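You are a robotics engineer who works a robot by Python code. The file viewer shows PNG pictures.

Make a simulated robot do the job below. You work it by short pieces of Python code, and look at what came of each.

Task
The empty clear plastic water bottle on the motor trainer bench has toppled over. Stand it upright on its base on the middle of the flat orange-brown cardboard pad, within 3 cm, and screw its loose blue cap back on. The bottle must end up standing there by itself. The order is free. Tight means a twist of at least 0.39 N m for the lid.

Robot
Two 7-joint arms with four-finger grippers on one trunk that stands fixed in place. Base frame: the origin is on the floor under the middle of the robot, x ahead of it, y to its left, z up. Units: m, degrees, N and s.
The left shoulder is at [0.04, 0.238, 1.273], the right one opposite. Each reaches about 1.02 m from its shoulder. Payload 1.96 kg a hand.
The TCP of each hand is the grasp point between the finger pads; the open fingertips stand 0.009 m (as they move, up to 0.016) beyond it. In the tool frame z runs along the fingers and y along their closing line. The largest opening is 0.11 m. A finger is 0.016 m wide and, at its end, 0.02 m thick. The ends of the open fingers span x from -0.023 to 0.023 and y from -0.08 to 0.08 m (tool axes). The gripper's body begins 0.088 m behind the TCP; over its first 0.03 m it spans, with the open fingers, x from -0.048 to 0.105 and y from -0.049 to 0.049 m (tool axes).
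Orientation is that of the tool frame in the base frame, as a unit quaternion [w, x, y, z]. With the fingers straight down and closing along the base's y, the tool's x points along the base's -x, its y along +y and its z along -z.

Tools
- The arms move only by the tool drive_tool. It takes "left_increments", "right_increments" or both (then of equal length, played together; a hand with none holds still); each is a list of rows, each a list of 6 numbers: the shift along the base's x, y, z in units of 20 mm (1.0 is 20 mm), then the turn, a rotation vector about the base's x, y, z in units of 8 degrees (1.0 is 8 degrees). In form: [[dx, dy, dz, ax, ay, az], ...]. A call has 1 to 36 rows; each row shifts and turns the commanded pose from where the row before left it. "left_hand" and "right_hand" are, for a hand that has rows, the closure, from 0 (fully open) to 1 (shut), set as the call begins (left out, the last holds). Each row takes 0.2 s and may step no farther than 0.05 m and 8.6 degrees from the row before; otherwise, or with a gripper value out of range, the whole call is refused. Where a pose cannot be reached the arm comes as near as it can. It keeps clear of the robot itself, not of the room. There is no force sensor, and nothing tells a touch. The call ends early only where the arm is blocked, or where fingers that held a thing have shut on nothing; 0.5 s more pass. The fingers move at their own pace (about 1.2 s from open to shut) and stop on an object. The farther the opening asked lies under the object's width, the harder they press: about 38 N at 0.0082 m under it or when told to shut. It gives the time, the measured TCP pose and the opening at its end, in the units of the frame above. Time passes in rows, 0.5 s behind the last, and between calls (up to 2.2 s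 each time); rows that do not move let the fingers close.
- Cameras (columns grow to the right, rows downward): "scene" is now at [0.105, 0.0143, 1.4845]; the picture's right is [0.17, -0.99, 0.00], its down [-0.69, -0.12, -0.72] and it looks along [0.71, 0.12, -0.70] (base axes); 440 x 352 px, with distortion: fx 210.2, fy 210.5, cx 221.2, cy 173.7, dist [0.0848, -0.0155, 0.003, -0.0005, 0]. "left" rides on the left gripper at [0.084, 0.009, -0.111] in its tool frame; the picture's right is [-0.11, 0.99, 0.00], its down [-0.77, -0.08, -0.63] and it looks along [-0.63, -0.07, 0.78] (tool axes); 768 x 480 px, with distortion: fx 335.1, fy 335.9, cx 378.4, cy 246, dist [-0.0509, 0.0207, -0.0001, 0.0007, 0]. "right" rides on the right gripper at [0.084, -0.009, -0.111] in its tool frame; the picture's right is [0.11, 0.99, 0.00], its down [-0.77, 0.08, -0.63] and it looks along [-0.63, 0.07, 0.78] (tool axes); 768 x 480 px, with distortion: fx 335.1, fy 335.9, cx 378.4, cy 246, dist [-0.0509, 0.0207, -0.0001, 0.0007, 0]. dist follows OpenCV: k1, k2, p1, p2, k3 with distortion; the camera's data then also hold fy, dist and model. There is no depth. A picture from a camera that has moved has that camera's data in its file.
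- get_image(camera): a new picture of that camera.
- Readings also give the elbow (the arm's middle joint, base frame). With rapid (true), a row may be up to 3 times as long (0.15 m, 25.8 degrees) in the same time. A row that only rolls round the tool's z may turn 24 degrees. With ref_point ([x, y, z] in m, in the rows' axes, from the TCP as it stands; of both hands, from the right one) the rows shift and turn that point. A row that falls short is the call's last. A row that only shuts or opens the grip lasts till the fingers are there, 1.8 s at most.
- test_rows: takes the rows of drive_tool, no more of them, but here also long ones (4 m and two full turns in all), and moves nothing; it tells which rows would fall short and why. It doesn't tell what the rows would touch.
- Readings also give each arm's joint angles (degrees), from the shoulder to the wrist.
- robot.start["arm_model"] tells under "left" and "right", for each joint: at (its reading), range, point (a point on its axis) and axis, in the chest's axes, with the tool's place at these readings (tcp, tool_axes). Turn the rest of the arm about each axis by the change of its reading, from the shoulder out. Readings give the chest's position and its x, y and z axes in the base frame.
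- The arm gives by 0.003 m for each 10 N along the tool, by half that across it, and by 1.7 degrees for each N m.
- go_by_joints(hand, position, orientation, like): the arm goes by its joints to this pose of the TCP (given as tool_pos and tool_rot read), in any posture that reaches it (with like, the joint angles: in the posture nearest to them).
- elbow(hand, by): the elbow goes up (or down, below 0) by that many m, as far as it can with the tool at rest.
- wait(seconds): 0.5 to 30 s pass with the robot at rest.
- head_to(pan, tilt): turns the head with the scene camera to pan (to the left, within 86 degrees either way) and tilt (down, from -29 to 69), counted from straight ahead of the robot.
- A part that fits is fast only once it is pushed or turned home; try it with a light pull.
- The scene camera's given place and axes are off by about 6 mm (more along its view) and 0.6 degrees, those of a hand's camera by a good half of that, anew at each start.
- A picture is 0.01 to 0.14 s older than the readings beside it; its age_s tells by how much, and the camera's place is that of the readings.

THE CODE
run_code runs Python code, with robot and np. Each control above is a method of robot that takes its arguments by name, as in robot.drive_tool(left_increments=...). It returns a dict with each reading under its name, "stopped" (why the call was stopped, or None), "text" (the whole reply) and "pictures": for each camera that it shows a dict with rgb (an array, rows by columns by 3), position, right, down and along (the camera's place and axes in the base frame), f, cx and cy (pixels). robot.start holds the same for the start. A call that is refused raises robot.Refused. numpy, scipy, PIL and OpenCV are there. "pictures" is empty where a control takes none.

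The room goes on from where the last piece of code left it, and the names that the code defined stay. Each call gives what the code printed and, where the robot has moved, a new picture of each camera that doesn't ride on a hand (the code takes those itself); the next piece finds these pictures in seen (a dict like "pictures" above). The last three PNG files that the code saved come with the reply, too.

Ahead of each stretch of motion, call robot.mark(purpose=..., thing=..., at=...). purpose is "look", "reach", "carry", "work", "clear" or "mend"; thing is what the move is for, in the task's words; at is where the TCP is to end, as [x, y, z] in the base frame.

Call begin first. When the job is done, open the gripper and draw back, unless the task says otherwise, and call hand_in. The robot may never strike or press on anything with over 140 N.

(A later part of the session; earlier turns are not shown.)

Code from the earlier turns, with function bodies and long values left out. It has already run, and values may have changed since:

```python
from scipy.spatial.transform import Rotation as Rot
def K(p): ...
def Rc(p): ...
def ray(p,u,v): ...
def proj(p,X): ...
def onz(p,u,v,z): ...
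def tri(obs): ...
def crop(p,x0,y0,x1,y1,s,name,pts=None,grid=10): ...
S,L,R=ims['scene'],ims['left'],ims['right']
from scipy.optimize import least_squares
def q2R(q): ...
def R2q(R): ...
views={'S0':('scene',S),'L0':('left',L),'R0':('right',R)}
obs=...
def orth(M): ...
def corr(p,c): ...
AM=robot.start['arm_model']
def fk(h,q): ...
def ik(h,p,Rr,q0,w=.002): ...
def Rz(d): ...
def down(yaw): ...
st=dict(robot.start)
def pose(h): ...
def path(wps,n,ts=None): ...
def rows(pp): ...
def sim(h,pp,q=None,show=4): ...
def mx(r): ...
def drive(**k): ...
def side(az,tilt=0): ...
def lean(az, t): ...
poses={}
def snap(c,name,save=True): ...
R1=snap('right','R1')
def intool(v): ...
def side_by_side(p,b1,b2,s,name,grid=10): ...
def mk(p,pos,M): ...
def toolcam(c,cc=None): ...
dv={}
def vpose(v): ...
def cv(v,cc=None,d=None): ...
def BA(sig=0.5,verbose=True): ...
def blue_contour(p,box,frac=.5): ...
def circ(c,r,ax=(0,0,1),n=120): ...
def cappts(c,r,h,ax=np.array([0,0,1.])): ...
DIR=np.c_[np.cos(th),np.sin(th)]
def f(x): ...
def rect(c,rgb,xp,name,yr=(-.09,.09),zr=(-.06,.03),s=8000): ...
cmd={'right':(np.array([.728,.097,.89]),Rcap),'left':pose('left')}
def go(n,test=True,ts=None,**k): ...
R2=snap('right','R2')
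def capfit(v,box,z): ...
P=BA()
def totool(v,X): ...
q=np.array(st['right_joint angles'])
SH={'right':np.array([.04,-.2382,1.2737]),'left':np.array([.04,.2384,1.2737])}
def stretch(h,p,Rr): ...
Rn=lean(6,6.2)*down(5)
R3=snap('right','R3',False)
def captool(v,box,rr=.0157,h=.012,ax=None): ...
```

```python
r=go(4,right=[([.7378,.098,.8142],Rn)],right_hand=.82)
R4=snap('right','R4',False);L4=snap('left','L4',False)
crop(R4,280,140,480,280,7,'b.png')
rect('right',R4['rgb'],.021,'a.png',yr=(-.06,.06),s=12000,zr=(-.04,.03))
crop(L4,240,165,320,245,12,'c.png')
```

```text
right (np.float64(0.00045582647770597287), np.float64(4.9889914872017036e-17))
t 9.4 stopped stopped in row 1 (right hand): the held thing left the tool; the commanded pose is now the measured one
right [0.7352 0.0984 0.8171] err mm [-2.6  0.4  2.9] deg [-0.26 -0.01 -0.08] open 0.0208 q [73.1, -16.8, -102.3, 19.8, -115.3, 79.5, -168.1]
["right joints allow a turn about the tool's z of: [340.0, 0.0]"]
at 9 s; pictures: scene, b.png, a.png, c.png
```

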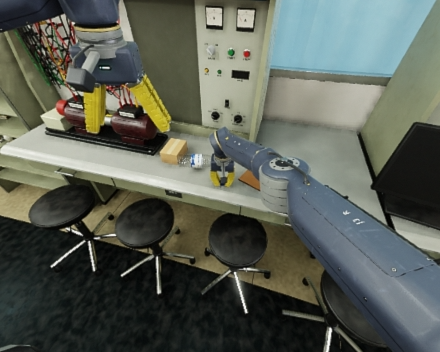

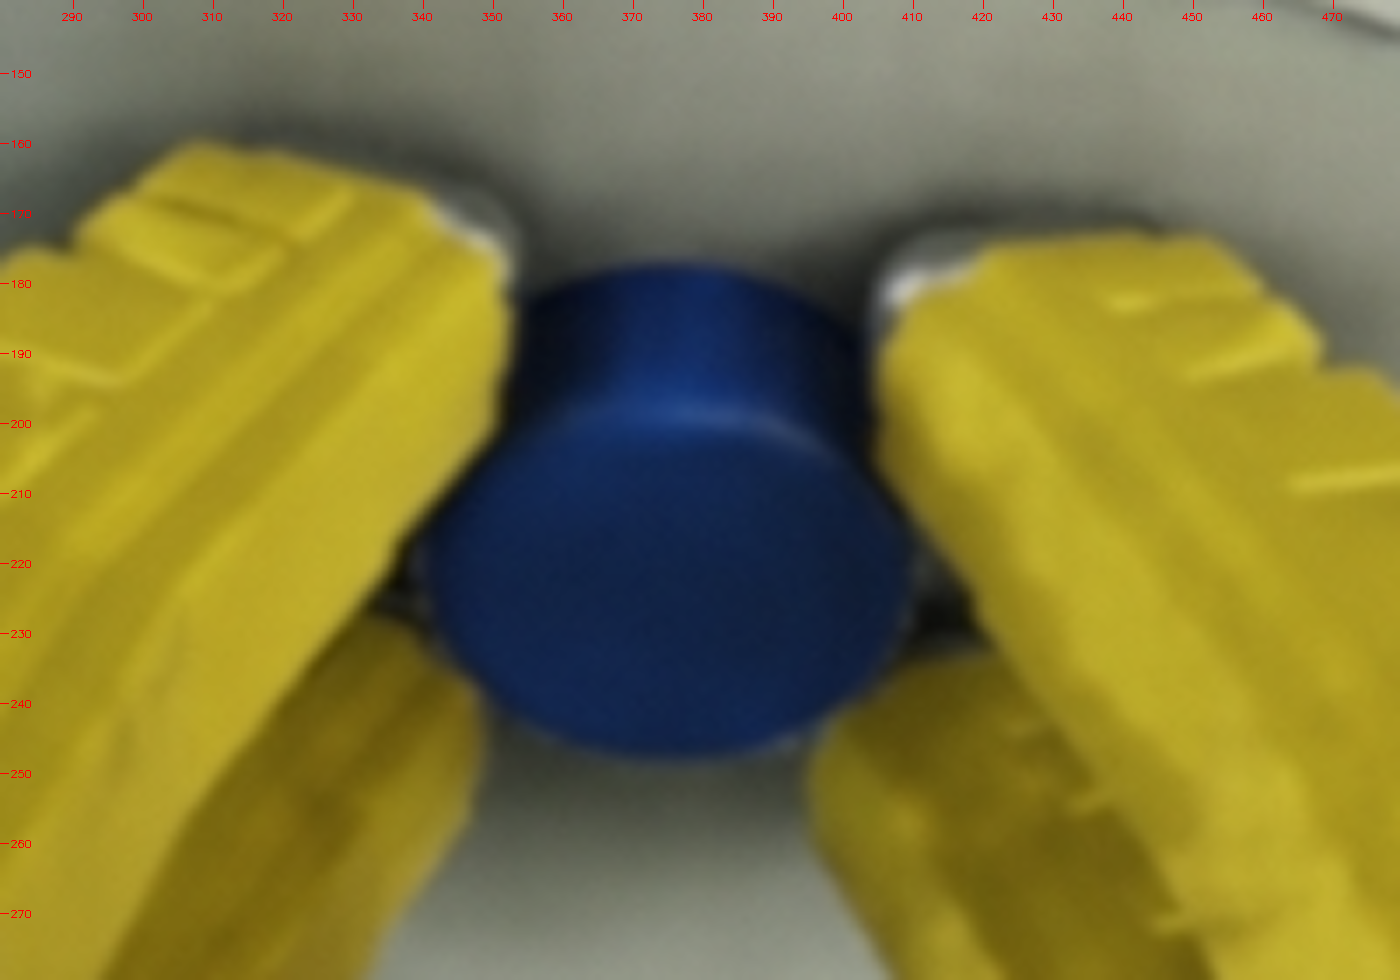

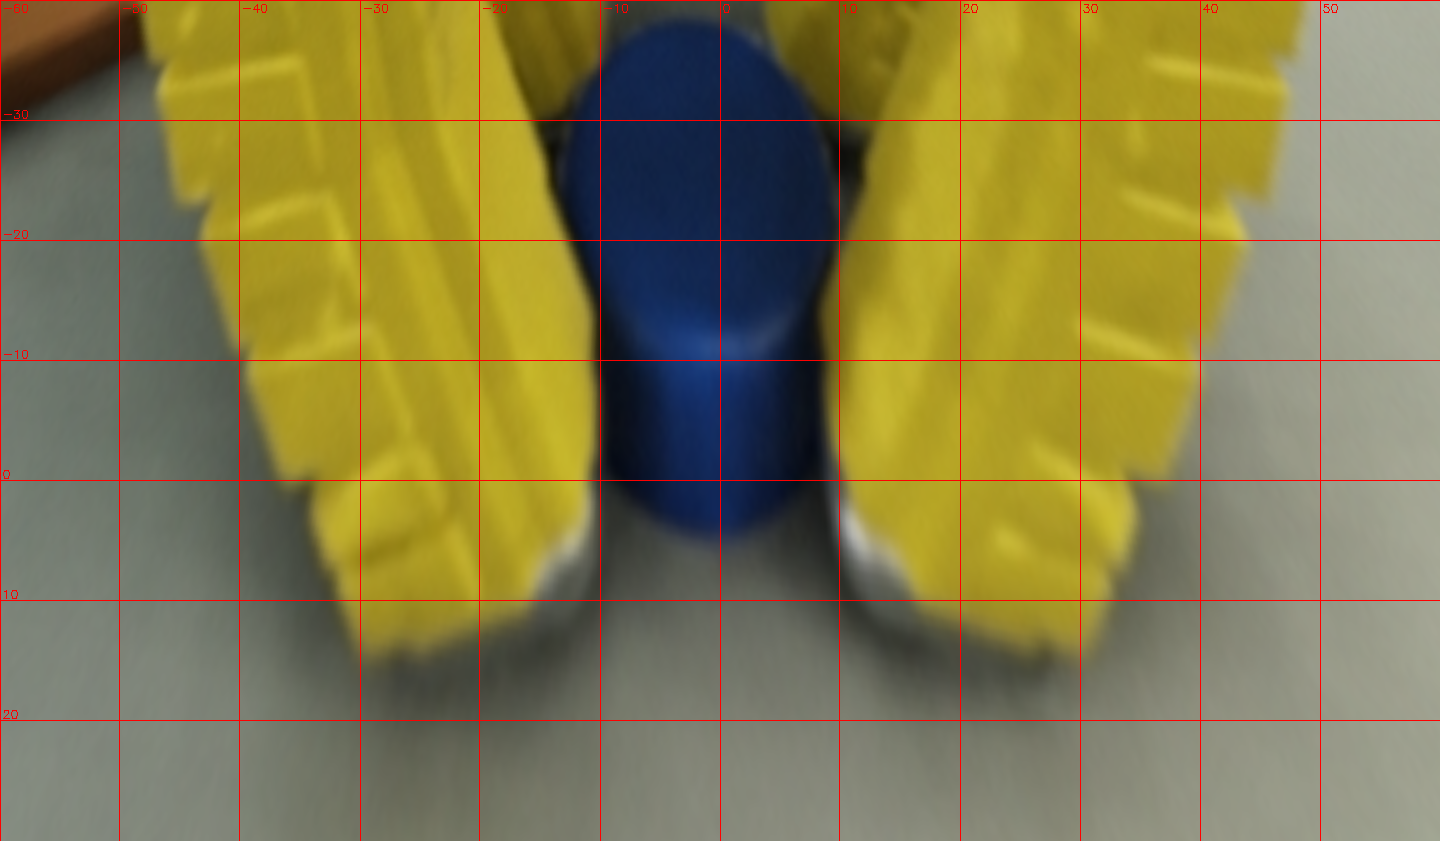

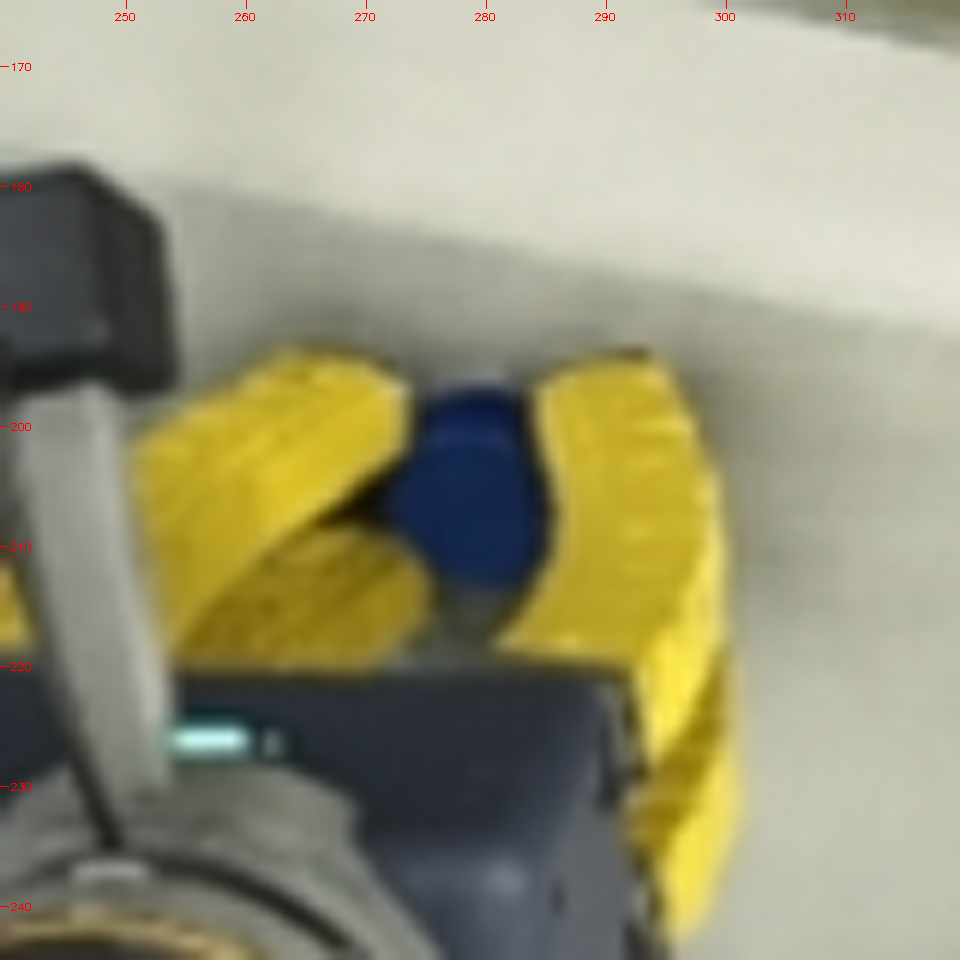

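```python
cmd['right']=(np.array([.7362,.098,.817]),pose('right')[1])
r=robot.drive_tool(right_increments=[[0]*6],right_hand=.88);st.update(r);print(r['stopped'],r['right_opening'],r['right_tool_pos'])
R5=snap('right','R5',False)
crop(R5,280,140,480,280,7,'b.png')
```

```text
None 0.018 [0.7353, 0.0983, 0.8175]
at 10 s; pictures: scene, b.png
```

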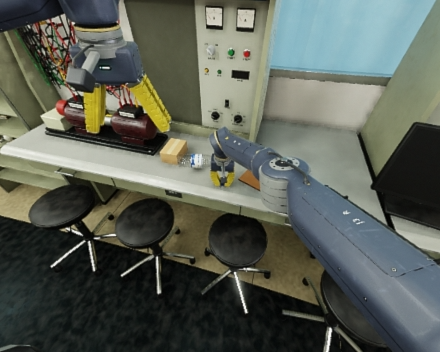

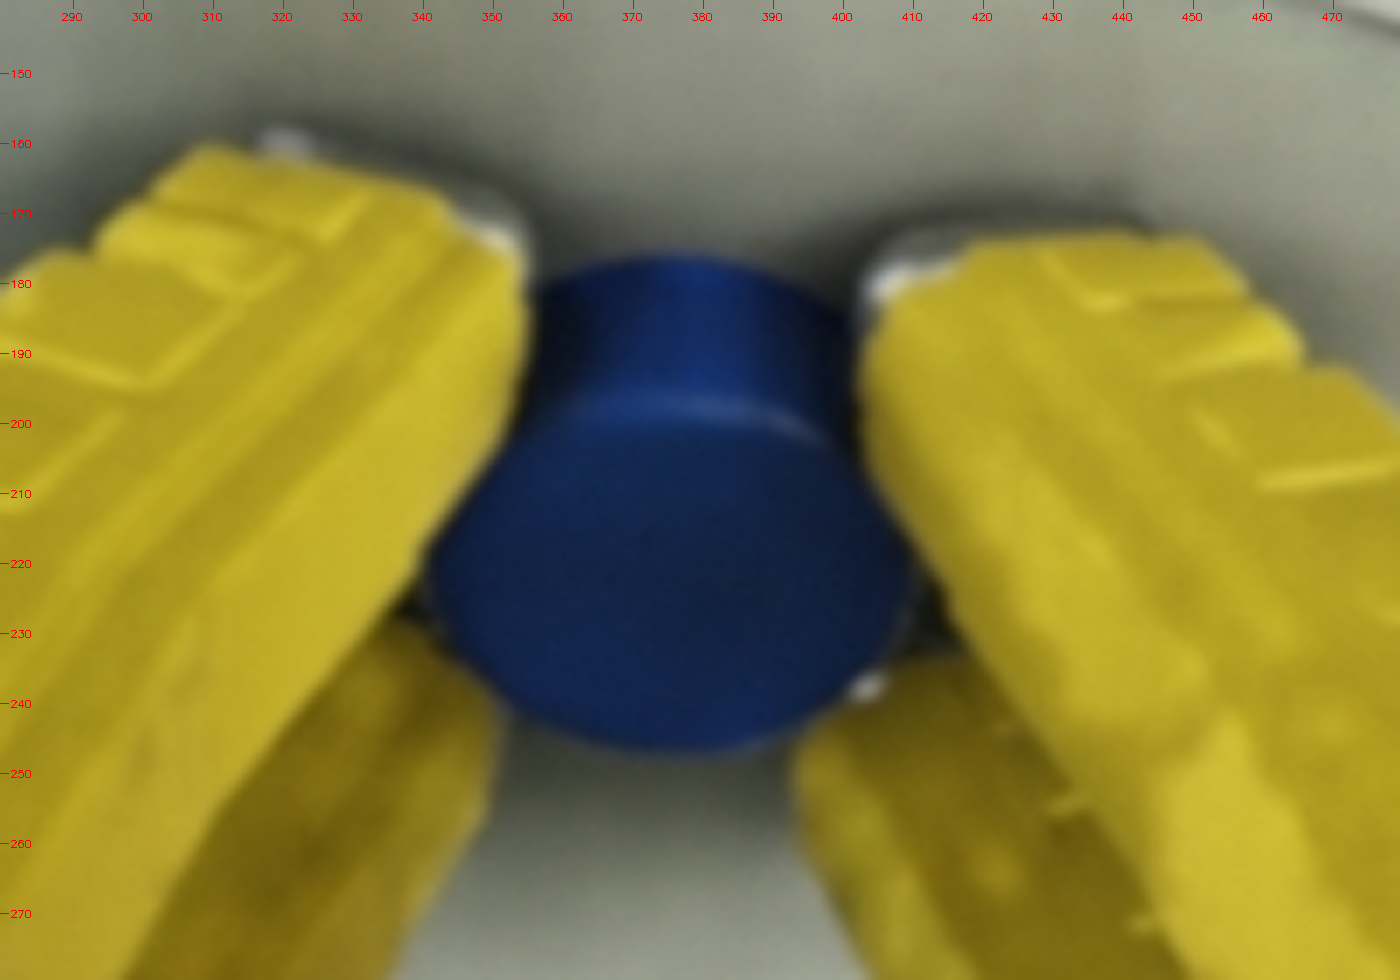

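```python
S5=snap('scene','S5',False)
def axes(h,q):
    m=AM[h];M=np.eye(3);out=[]
    for i in range(7):
        a=np.array(m['axis'][i]);a=a/np.linalg.norm(a);out.append(M@a);M=M@Rot.from_rotvec(a*np.radians(q[i]-m['at'][i])).as_matrix()
    return np.array(out)
q=st['right_joint angles'];w=fk('right',q)[2][5];A=axes('right',q);print(A[4:],w)
crop(S5,190,95,290,195,10,'c.png',proj(cv('S5'),[w-A[5]*d for d in np.arange(0,.1,.01)]+[w+A[5]*d for d in np.arange(0,.101,.02)]))
def bottlepts(m,a,Lb=.215,rb=.0325,n=40):
    return np.vstack([circ(m-a*d,r,a,n) for d,r in[(0,.012),(.0137,.015),(.097,rb),(.149,rb),(Lb,rb-.002)]])
m=np.array([.8512,.1123,.8312]);az=-79.2;a=np.array([np.cos(np.radians(az)),np.sin(np.radians(az)),0])
crop(L,275,225,410,290,10,'a.png',proj(cv('L0'),bottlepts(m,a)))
crop(R1,500,130,768,350,5,'b.png',proj(cv('R1'),bottlepts(m,a,n=80)))
for tilt,ln in((0,9.5),(10,12.5)):
    G=lean(az+90,ln)*lean(az+180,tilt)*down(az+180); g=m-a*.12
    print(stretch('left',g,G),G.inv().apply(a))
    pp=path([cmd['left'],(g+[-.02,0,.1],G),(g,G)],18);q=sim('left',pp,show=100)
    for az2 in(-75,-60):
        pp2=path([(g,G),([.81,.2,.95],G),([.785,-.1,.95],side(az2,tilt)),([.785,-.1,.9],side(az2,tilt))],18)
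        q2=sim('left',pp2,q,show=100);print(az2,side(az2,tilt).inv().apply([0,0,1]),axes('left',q2)[4:],robot.test_rows(left_increments=rows(pp)+rows(pp2))['text'][:200])
```

```text
[[ 0.7493  0.5888 -0.303 ]
 [-0.1962  0.8321 -0.5188]
 [ 0.1072  0.0065 -0.9942]] [0.7123 0.097  1.0431]
0.7828520065525475 [ 1.  0. -0.]
0 [ 108.   51.  -81.  119. -116.  131. -143.] 0.0 elbow [0.328 0.561 1.373]
18 [  70.    9.  -70.   24. -141.   83.  -88.] 0.0 elbow [0.46  0.275 1.135]
0 [  70.    9.  -70.   24. -141.   83.  -88.] 0.0 elbow [0.46  0.275 1.135]
18 [  57.   -7.  -17.   10.  -90.   78. -137.] 0.098 elbow [0.425 0.172 1.064]
-75 [1. 0. 0.] [[-0.905   0.1764  0.3871]
 [-0.7426  0.3184 -0.5892]
 [-0.2604  0.9655  0.001 ]] left hand would fall short: row 25, 26, 27, 28, 29, 30, 31, 32, 33, 34, 35, 36 (row 25: the arm would meet the other arm; short by 0.015 m and 4.0 degrees; no clear posture reaches the last pose from 
0 [  70.    9.  -70.   24. -141.   83.  -88.] 0.0 elbow [0.46  0.275 1.135]
18 [  39.   -6.  -16.   48.  -95.   52. -108.] 0.0 elbow [0.341 0.185 0.952]
-60 [ 1.  0. -0.] [[-0.9624  0.2657  0.0568]
 [-0.4862  0.2969 -0.8219]
 [-0.5     0.866   0.    ]] left hand would fall short: row 25, 26, 27, 28, 29, 30, 31, 32, 33, 34, 35, 36 (row 25: the arm would meet the other arm; short by 0.02 m and 6.0 degrees; no clear posture reaches the last pose from h
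0.783101107842704 [ 0.9848  0.     -0.1736]
0 [ 108.   51.  -81.  119. -116.  131. -143.] 0.0 elbow [0.328 0.561 1.373]
18 [  71.    6.  -74.   24. -150.   86.  -81.] 0.0 elbow [0.461 0.252 1.135]
0 [  71.    6.  -74.   24. -150.   86.  -81.] 0.0 elbow [0.461 0.252 1.135]
18 [  51.   -4.  -22.   33. -101.   69. -112.] 0.0 elbow [0.401 0.197 1.018]
-75 [ 0.9848 -0.     -0.1736] [[-0.9557  0.2603  0.1372]
 [-0.4811  0.5251 -0.702 ]
 [-0.2549  0.9512  0.1737]] left hand would fall short: row 12, 13, 14, 15, 16, 17, 18, 19, 20, 21, 22, 23, 24, 25, 26, 27, 28, 29, 30, 31, 32, 33, 34, 35, 36 (row 12: the arm would meet the other arm; short by 0.013 m and 3.0 d
0 [  71.    6.  -74.   24. -150.   86.  -81.] 0.0 elbow [0.461 0.252 1.135]
18 [  40.   -2.  -23.   55. -108.   49.  -87.] 0.0 elbow [0.347 0.206 0.955]
-60 [ 0.9848  0.     -0.1736] [[-0.9374  0.3445 -0.0501]
 [-0.2791  0.581  -0.7645]
 [-0.4924  0.8529  0.1737]] left hand would fall short: row 12, 13, 14, 15, 16, 17, 18, 19, 20, 21, 22, 23, 24, 25, 26, 27, 28, 29, 30, 31, 32, 33, 34, 35, 36 (row 12: the arm would meet the other arm; short by 0.013 m and 3.0 d
at 10 s; pictures: scene, c.png, a.png, b.png
```

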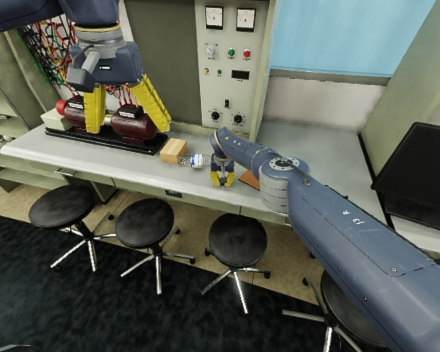

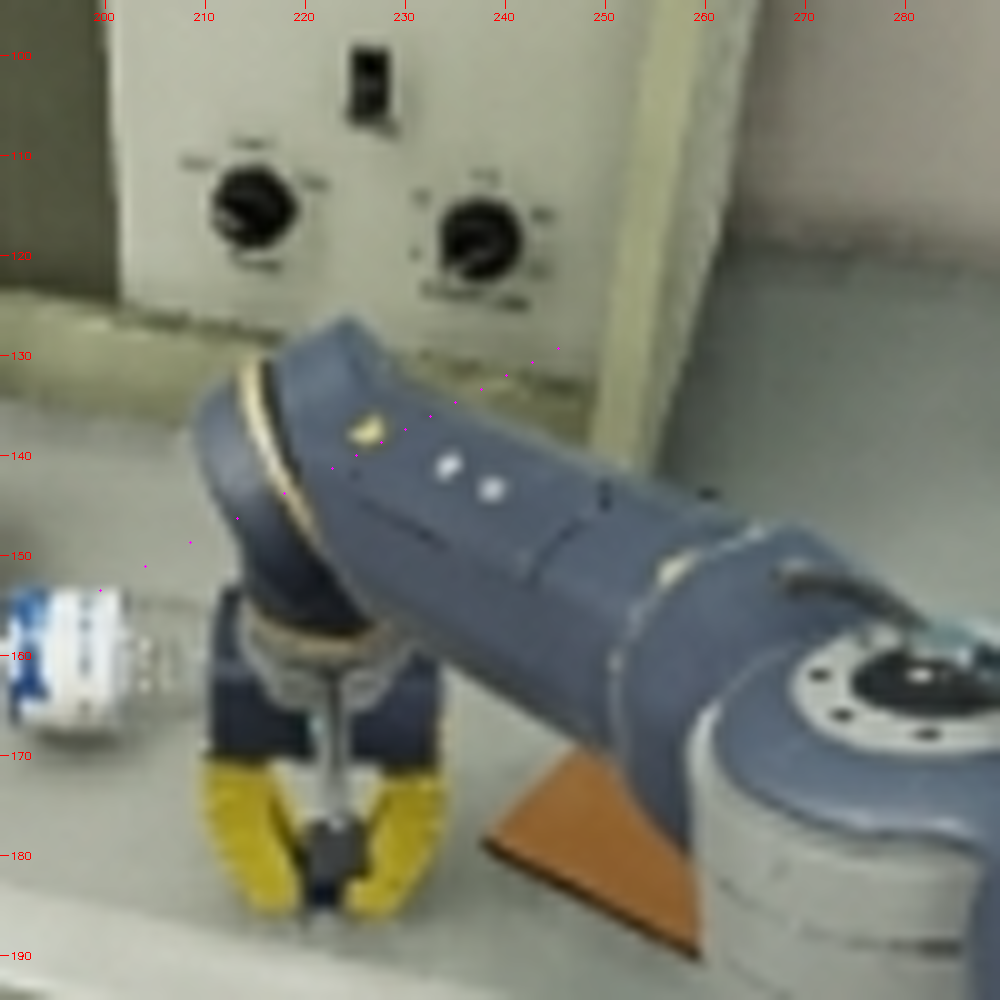

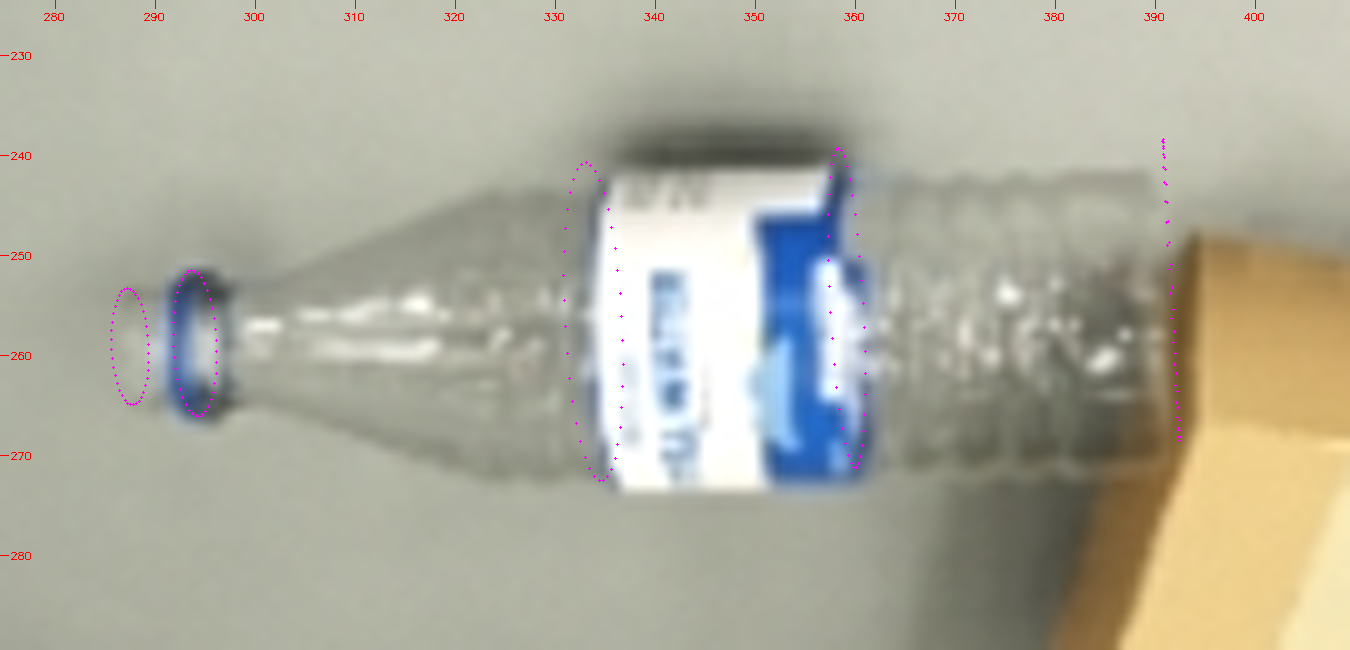

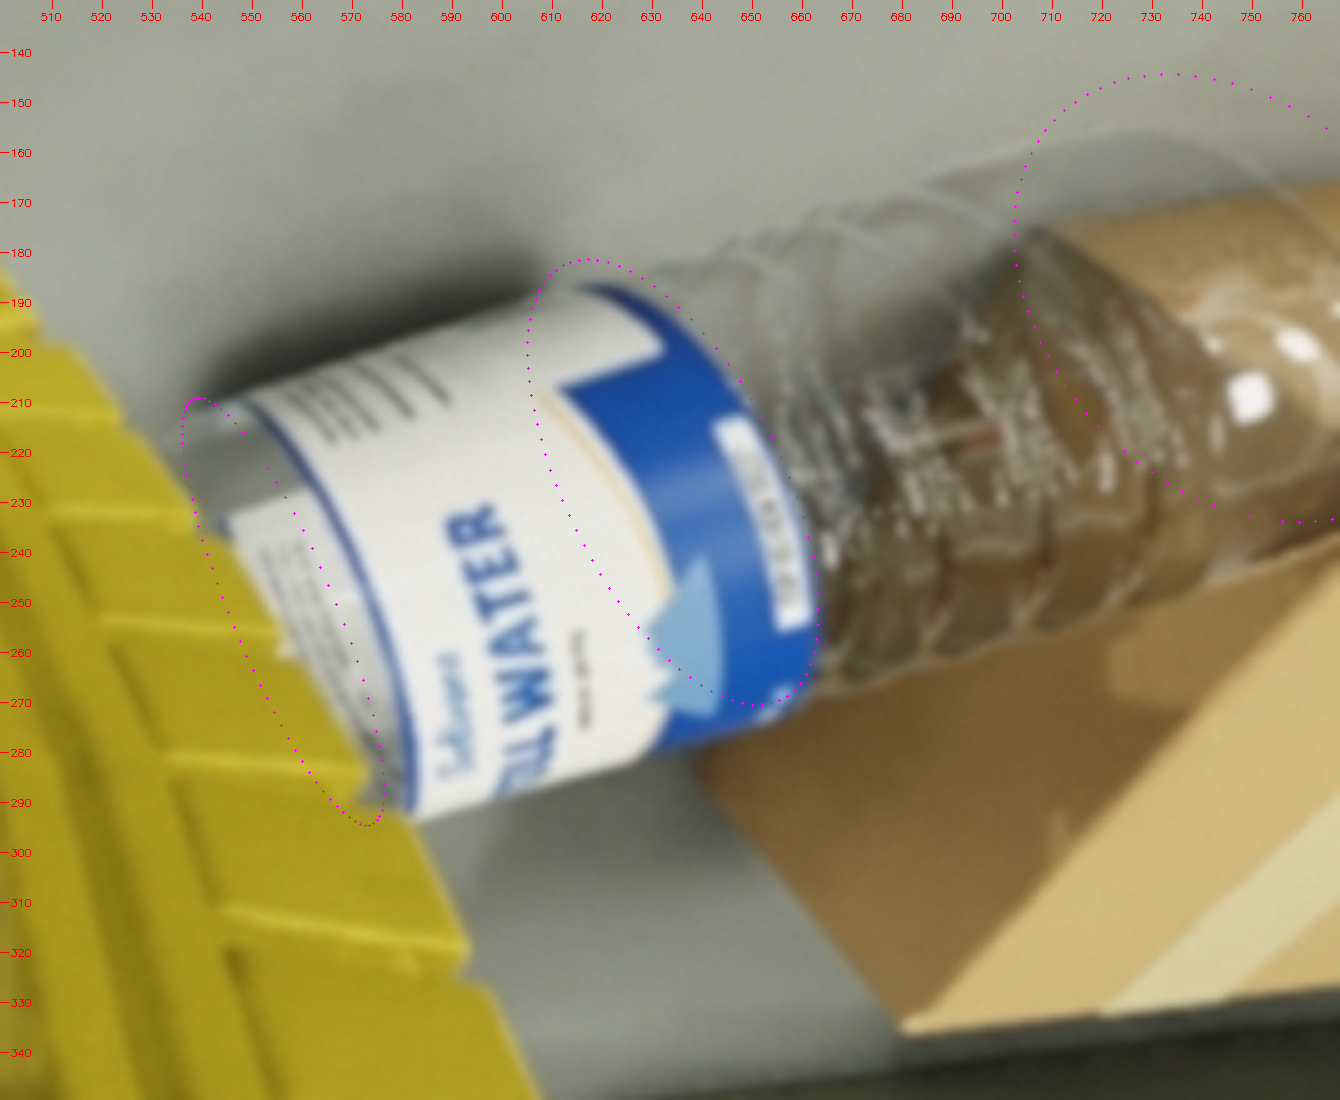

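```python
m=np.array([.8505,.1122,.8305]);az=-80.9;a=np.array([np.cos(np.radians(az)),np.sin(np.radians(az)),0])
g=m-a*.12;G=lean(az+90,11)*down(az+180);print(g,stretch('left',g,G))
robot.mark(purpose='reach',thing='water bottle',at=g.tolist())
Rw=lean(-15,5)*down(-15);zG=G.apply([0,0,1.])
r=go(20,left=[(g-zG*.2+[-.03,.01,0],lean(az+90,11)*down(az+165)),(g-zG*.085,G)],
  right=[([.728,.092,.87],cmd['right'][1]),([.74,0,1.04],lean(-5,5)*down(-5)),([.78,-.11,1.12],Rw)],ts={'right':np.array([0,.2,.62,1])},left_hand=.12)
if r:
    R6=snap('right','R6');L6=snap('left','L6');S6=snap('scene','S6',False)
    crop(R6,280,140,480,280,7,'b.png');print(r['right_opening'])
```

```text
[0.8315 0.2307 0.8305] 0.780278871176318
left (np.float64(0.03540513044925581), np.float64(6.428202863189781))
right (np.float64(0.03485463631787866), np.float64(1.7543859649122842))
t 14.7 stopped None
left [0.8155 0.2296 0.9117] err mm [-0.   1.5 -2.2] deg [ 0.09  0.27 -0.13] open 0.0972 q [74.4, 19.0, -76.0, 47.8, -141.3, 93.2, -80.5]
right [ 0.78   -0.1097  1.1188] err mm [-0.   0.3 -1.2] deg [0.21 0.23 0.29] open 0.018 q [100.8, 11.5, -103.0, 51.6, -110.9, 103.0, -158.5]
["left joints allow a turn about the tool's z of: [100.0, -260.0]", "right joints allow a turn about the tool's z of: [350.0, -10.0]"]
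0.018
at 15 s; pictures: scene, R6.png, L6.png, b.png
```

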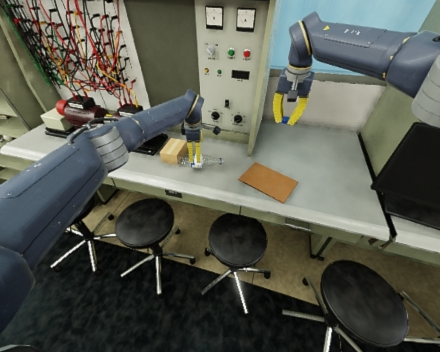

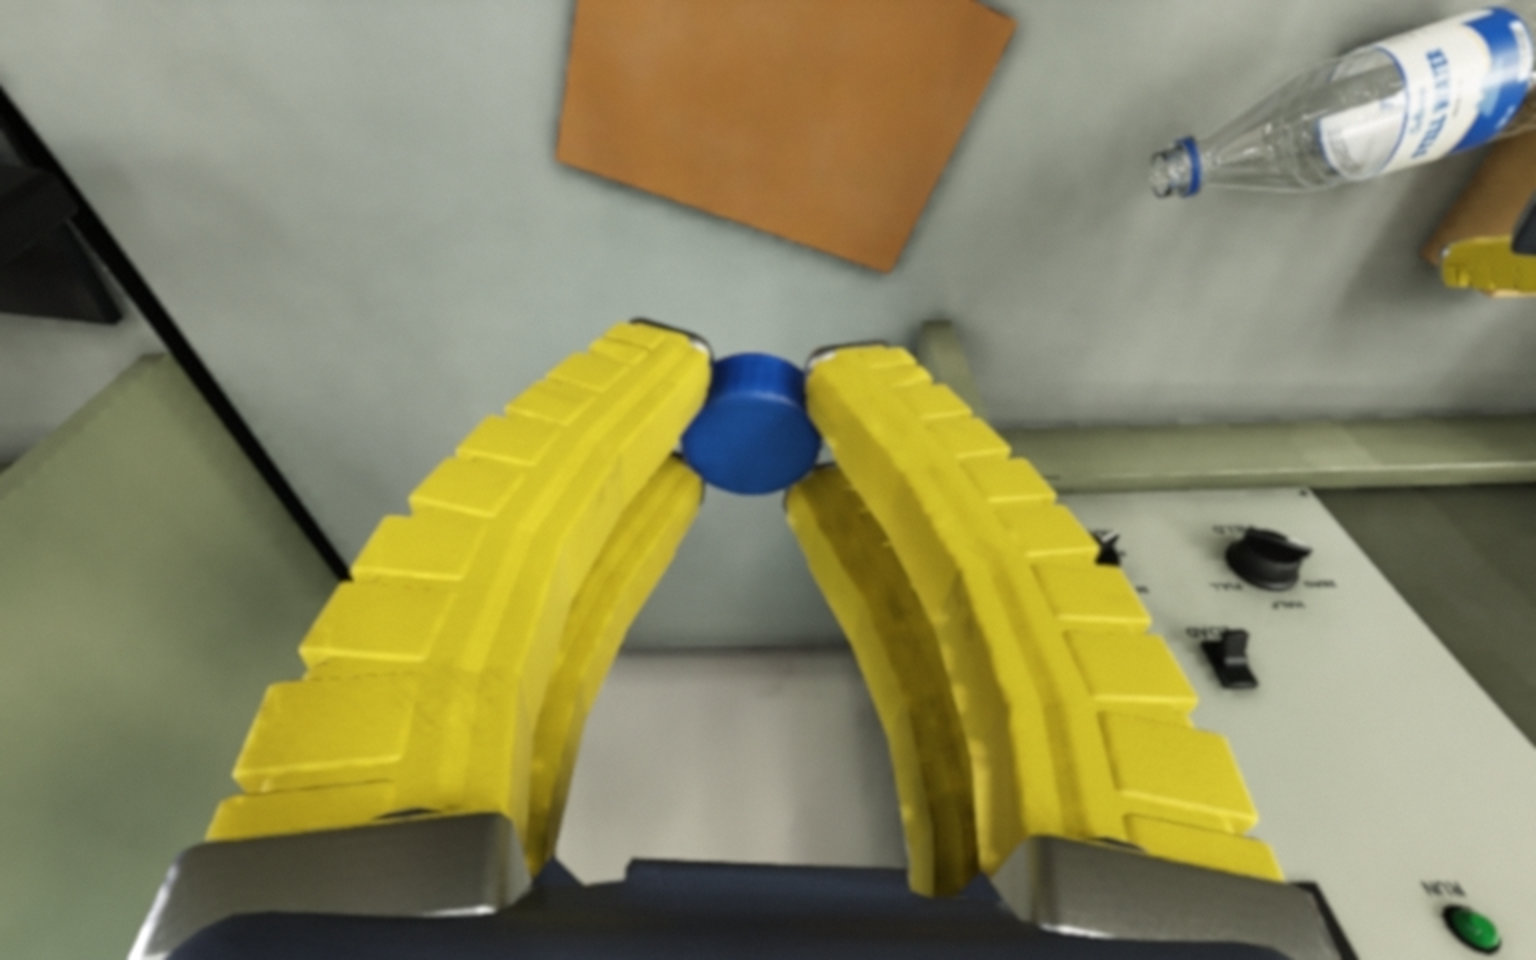

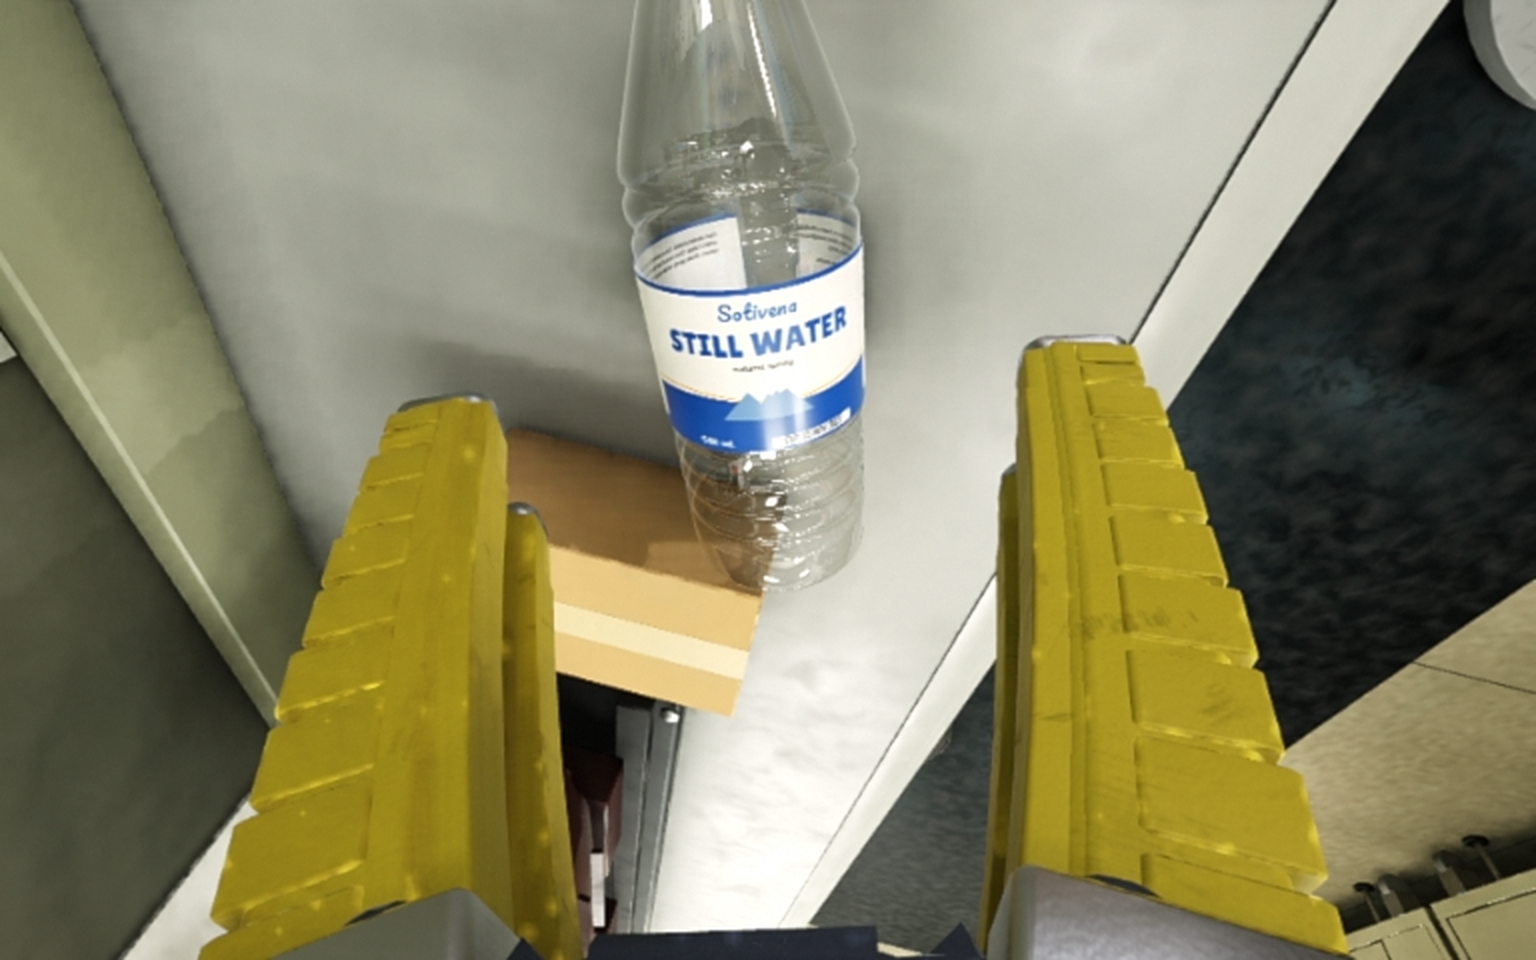

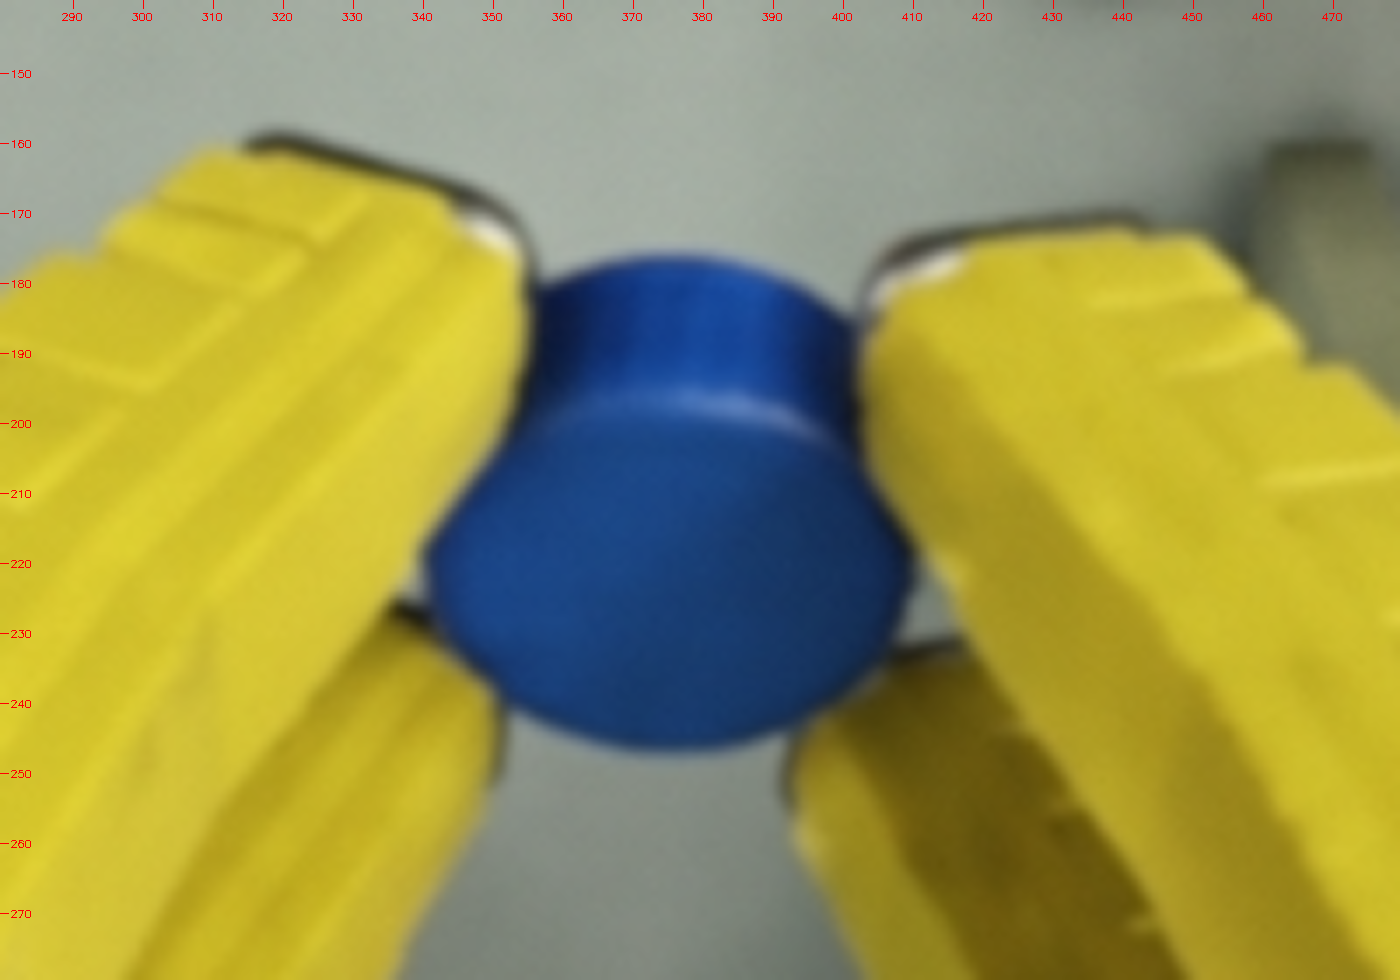

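```python
obs['padA']['R6']=(508.5,10.7);obs['padC']['R6']=(278,79.7);obs['padD']['R6']=(444.7,136.3);obs['foot']['R6']=(468,160)
obs['boxNR']['L6']=(380.8,298);obs['boxNL']['L6']=(365.3,357.7);obs['boxFRb']['L6']=(256,213.7)
obs['ring']['R6']=(593.5,83.5);obs['mouth']['R6']=(579.5,86.7)
P=BA()
def bottlepts(m,a,Lb=.213,rb=.032,n=40):
    return np.vstack([circ(m-a*d,r,a,n) for d,r in[(0,.012),(.0137,.015),(.101,rb),(.149,rb),(Lb,rb-.003)]])
crop(L6,290,60,460,310,5,'a.png',proj(cv('L6'),bottlepts(m,a,n=100)))
crop(R6,560,0,768,120,7,'b.png',proj(cv('R6'),bottlepts(m,a,n=60)))
```

```text
cost 22.74442419993636
scene [ 3.5  0.1 -3. ] [-0.42  0.81 -0.18] sd [4.  3.5 3.3] [0.22 0.23 0.19]
left [-1.4 -2.4  0.7] [-0.11  0.25 -0.07] sd [0.4 1.4 1.8] [0.13 0.13 0.1 ]
right [ 0.9  2.6 -0.1] [-0.03  0.2   0.42] sd [0.3 1.4 1.8] [0.11 0.1  0.07]
L0 [0.1 0.2 0.1] [ 0.06 -0.02 -0.01]
L6 [ 0.1 -0.1  0.1] [-0.01 -0.01  0.01]
R0 [ 0.3 -0.1 -0.2] [-0.05  0.01 -0.02]
R1 [-0.3 -0.1  0.2] [ 0.06 -0.01  0.03]
R2 [-0.2  0.3 -0.2] [ 0.01  0.01 -0.01]
R6 [ 0.1 -0.2 -0. ] [-0.04 -0.02  0.  ]
cap [0.7362 0.099  0.8092] [1.2 0.6 2.6] {'S0': (0.2, -0.0), 'L0': (-0.2, 0.1), 'R0': (0.3, 0.4), 'R1': (-0.2, 0.0), 'R2': (0.1, -0.0)}
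ring [0.8487 0.1261 0.8308] [1.3 0.7 2.3] {'S0': (0.1, -0.0), 'L0': (0.6, -0.0), 'R0': (0.1, 0.1), 'R2': (0.1, 0.2), 'R6': (-0.5, -0.3)}
padA [0.7703 0.0321 0.8038] [1.1 0.8 2.4] {'S0': (0.3, 0.0), 'R0': (0.2, 0.2), 'L0': (-0.4, -0.0), 'R6': (0.2, 0.0)}
padB [ 0.6682 -0.162   0.8041] [1.3 1.  2.5] {'S0': (-0.0, -0.3), 'R0': (-0.2, -0.0), 'L0': (0.1, -0.2)}
padC [ 0.7996 -0.2324  0.8043] [1.3 1.  2.4] {'S0': (0.3, 0.0), 'R0': (-0.2, 0.1), 'L0': (0.1, -0.1), 'R1': (0.1, -0.2), 'R6': (-0.0, 0.0)}
padD [ 0.9025 -0.0381  0.8041] [1.5 0.9 2.5] {'S0': (-0.1, 0.2), 'R0': (0.1, -0.1), 'R6': (-0.1, 0.1)}
boxNR [0.8195 0.3289 0.8581] [0.9 1.1 2.4] {'S0': (-0.1, -0.1), 'L0': (0.4, -0.4), 'R0': (-1.2, -0.3), 'L6': (-0.1, 0.1)}
boxFR [0.9449 0.3166 0.8579] [1.7 1.2 2.4] {'S0': (0.4, 0.1), 'L0': (-0.1, 0.0), 'R0': (-0.4, 0.2), 'R1': (0.2, -0.1)}
boxNL [0.8289 0.4142 0.8579] [1.  1.3 2.4] {'S0': (-0.2, -0.5), 'L0': (-0.0, 0.5), 'L6': (0.2, -0.1)}
boxFL [0.9536 0.4007 0.858 ] [2.2 1.5 2.4] {'S0': (-0.1, -0.2), 'L0': (-0.1, -0.1)}
boxNRb [0.8218 0.3316 0.7983] [1.2 1.2 2.4] {'S0': (-0.0, 0.4), 'L0': (-0.1, 0.2), 'R1': (0.0, 0.0)}
foot [ 0.9466 -0.0051  0.7983] [1.4 0.8 2.4] {'S0': (-0.3, 0.1), 'R0': (0.6, -0.1), 'R1': (-0.2, 0.0), 'R6': (-0.0, 0.2)}
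boxFRb [0.9435 0.317  0.7985] [1.3 1.2 2.5] {'R1': (0.0, -0.0), 'R0': (0.1, -0.3), 'S0': (-0.0, 0.4), 'L6': (-0.2, -0.0)}
lab1 [0.798  0.2383 0.8339] [1.6 1.2 2.7] {'R1': (0.0, 0.0), 'L0': (-0.0, 0.1), 'R0': (0.0, -0.2)}
mouth [0.8507 0.1122 0.8306] [1.3 0.6 2.3] {'R1': (0.1, 0.2), 'R2': (-0.1, -0.3), 'R6': (0.3, 0.0)}
at 15 s; pictures: a.png, b.png
```

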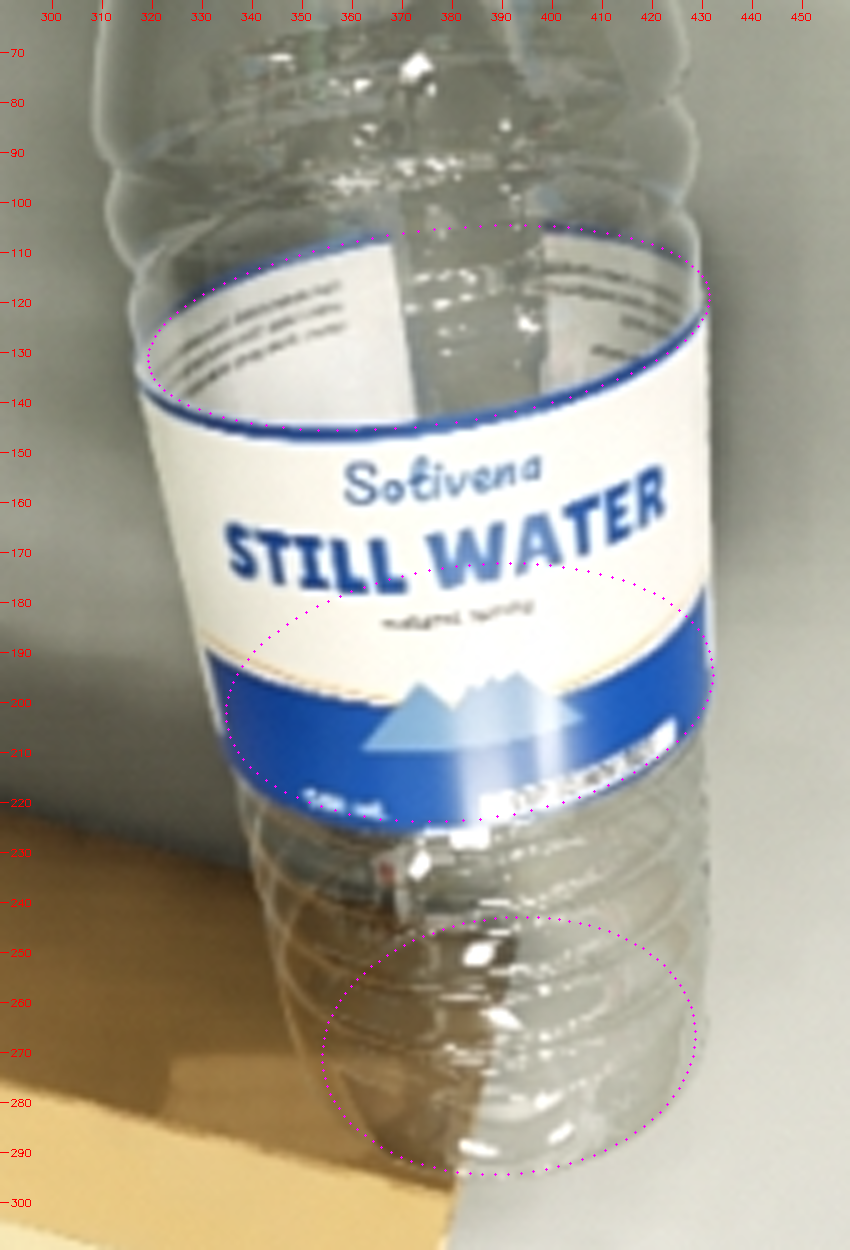

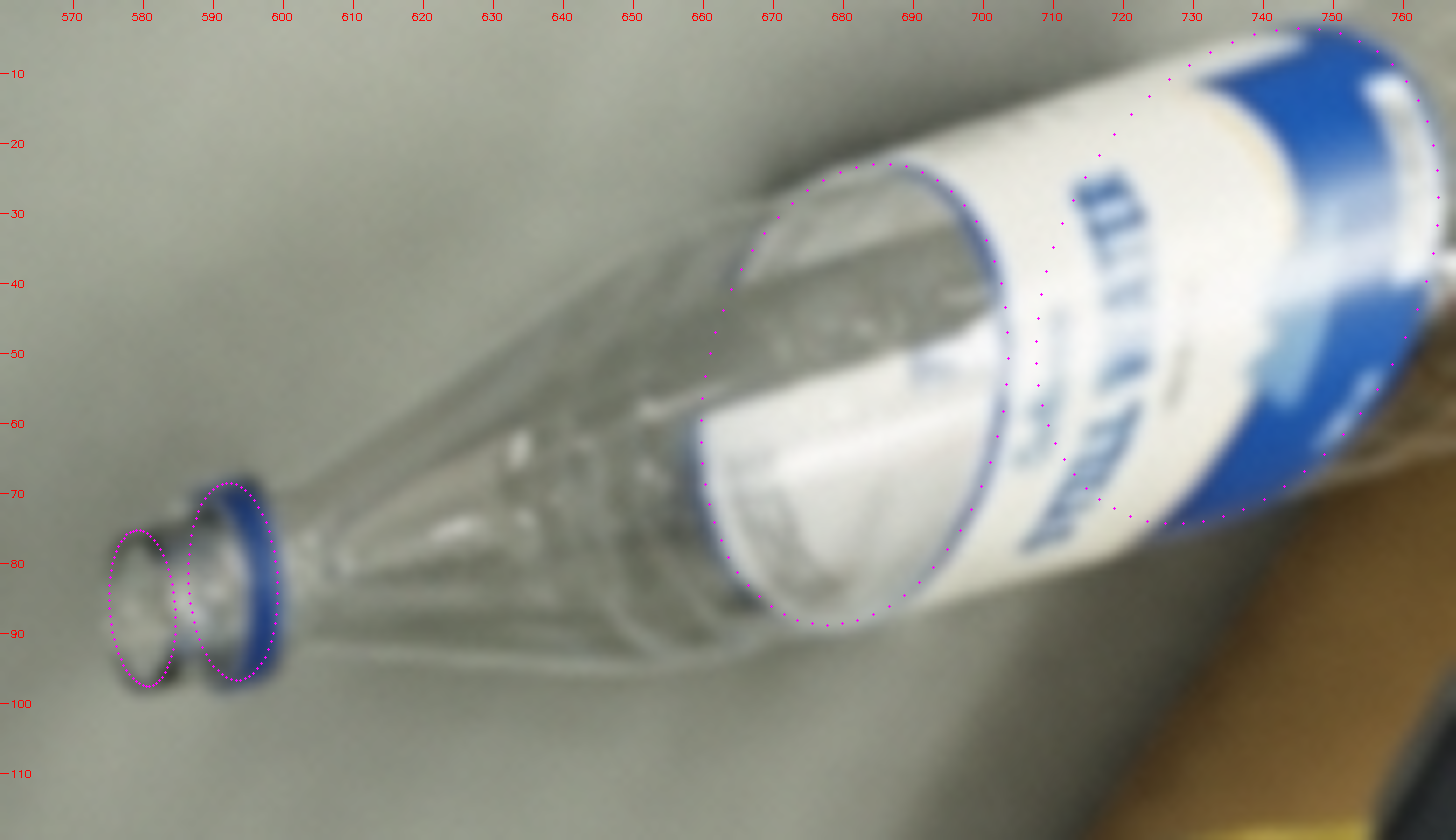

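```python
g=m-a*.122+zG*.002+[.0004,0,0];print(g,stretch('left',g,G))
r=go(7,left=[(g,G)])
r=robot.drive_tool(left_increments=[[0]*6],left_hand=.485);st.update(r);print(r['stopped'],r['left_opening'],r['left_tool_pos'])
L7=snap('left','L7');R7=snap('right','R7',False)
crop(L7,200,0,560,400,3,'a.png',proj(cv('L7'),bottlepts(m,a,n=100)),grid=20)
crop(R7,560,0,768,120,7,'b.png',proj(cv('R6'),bottlepts(m,a,n=60)))
```

```text
[0.832  0.2327 0.8285] 0.7812397989404043
left (np.float64(0.01659004986021784), np.float64(8.013266132661395e-16))
t 16.6 stopped None
left [0.8315 0.2318 0.8269] err mm [-0.5 -0.9 -1.6] deg [ 0.09  0.27 -0.13] open 0.0972 q [70.4, 9.6, -73.6, 25.1, -137.7, 80.6, -87.7]
["left joints allow a turn about the tool's z of: [80.0, -260.0]"]
None 0.0615 [0.8322, 0.2321, 0.8251]
at 18 s; pictures: scene, L7.png, a.png, b.png
```

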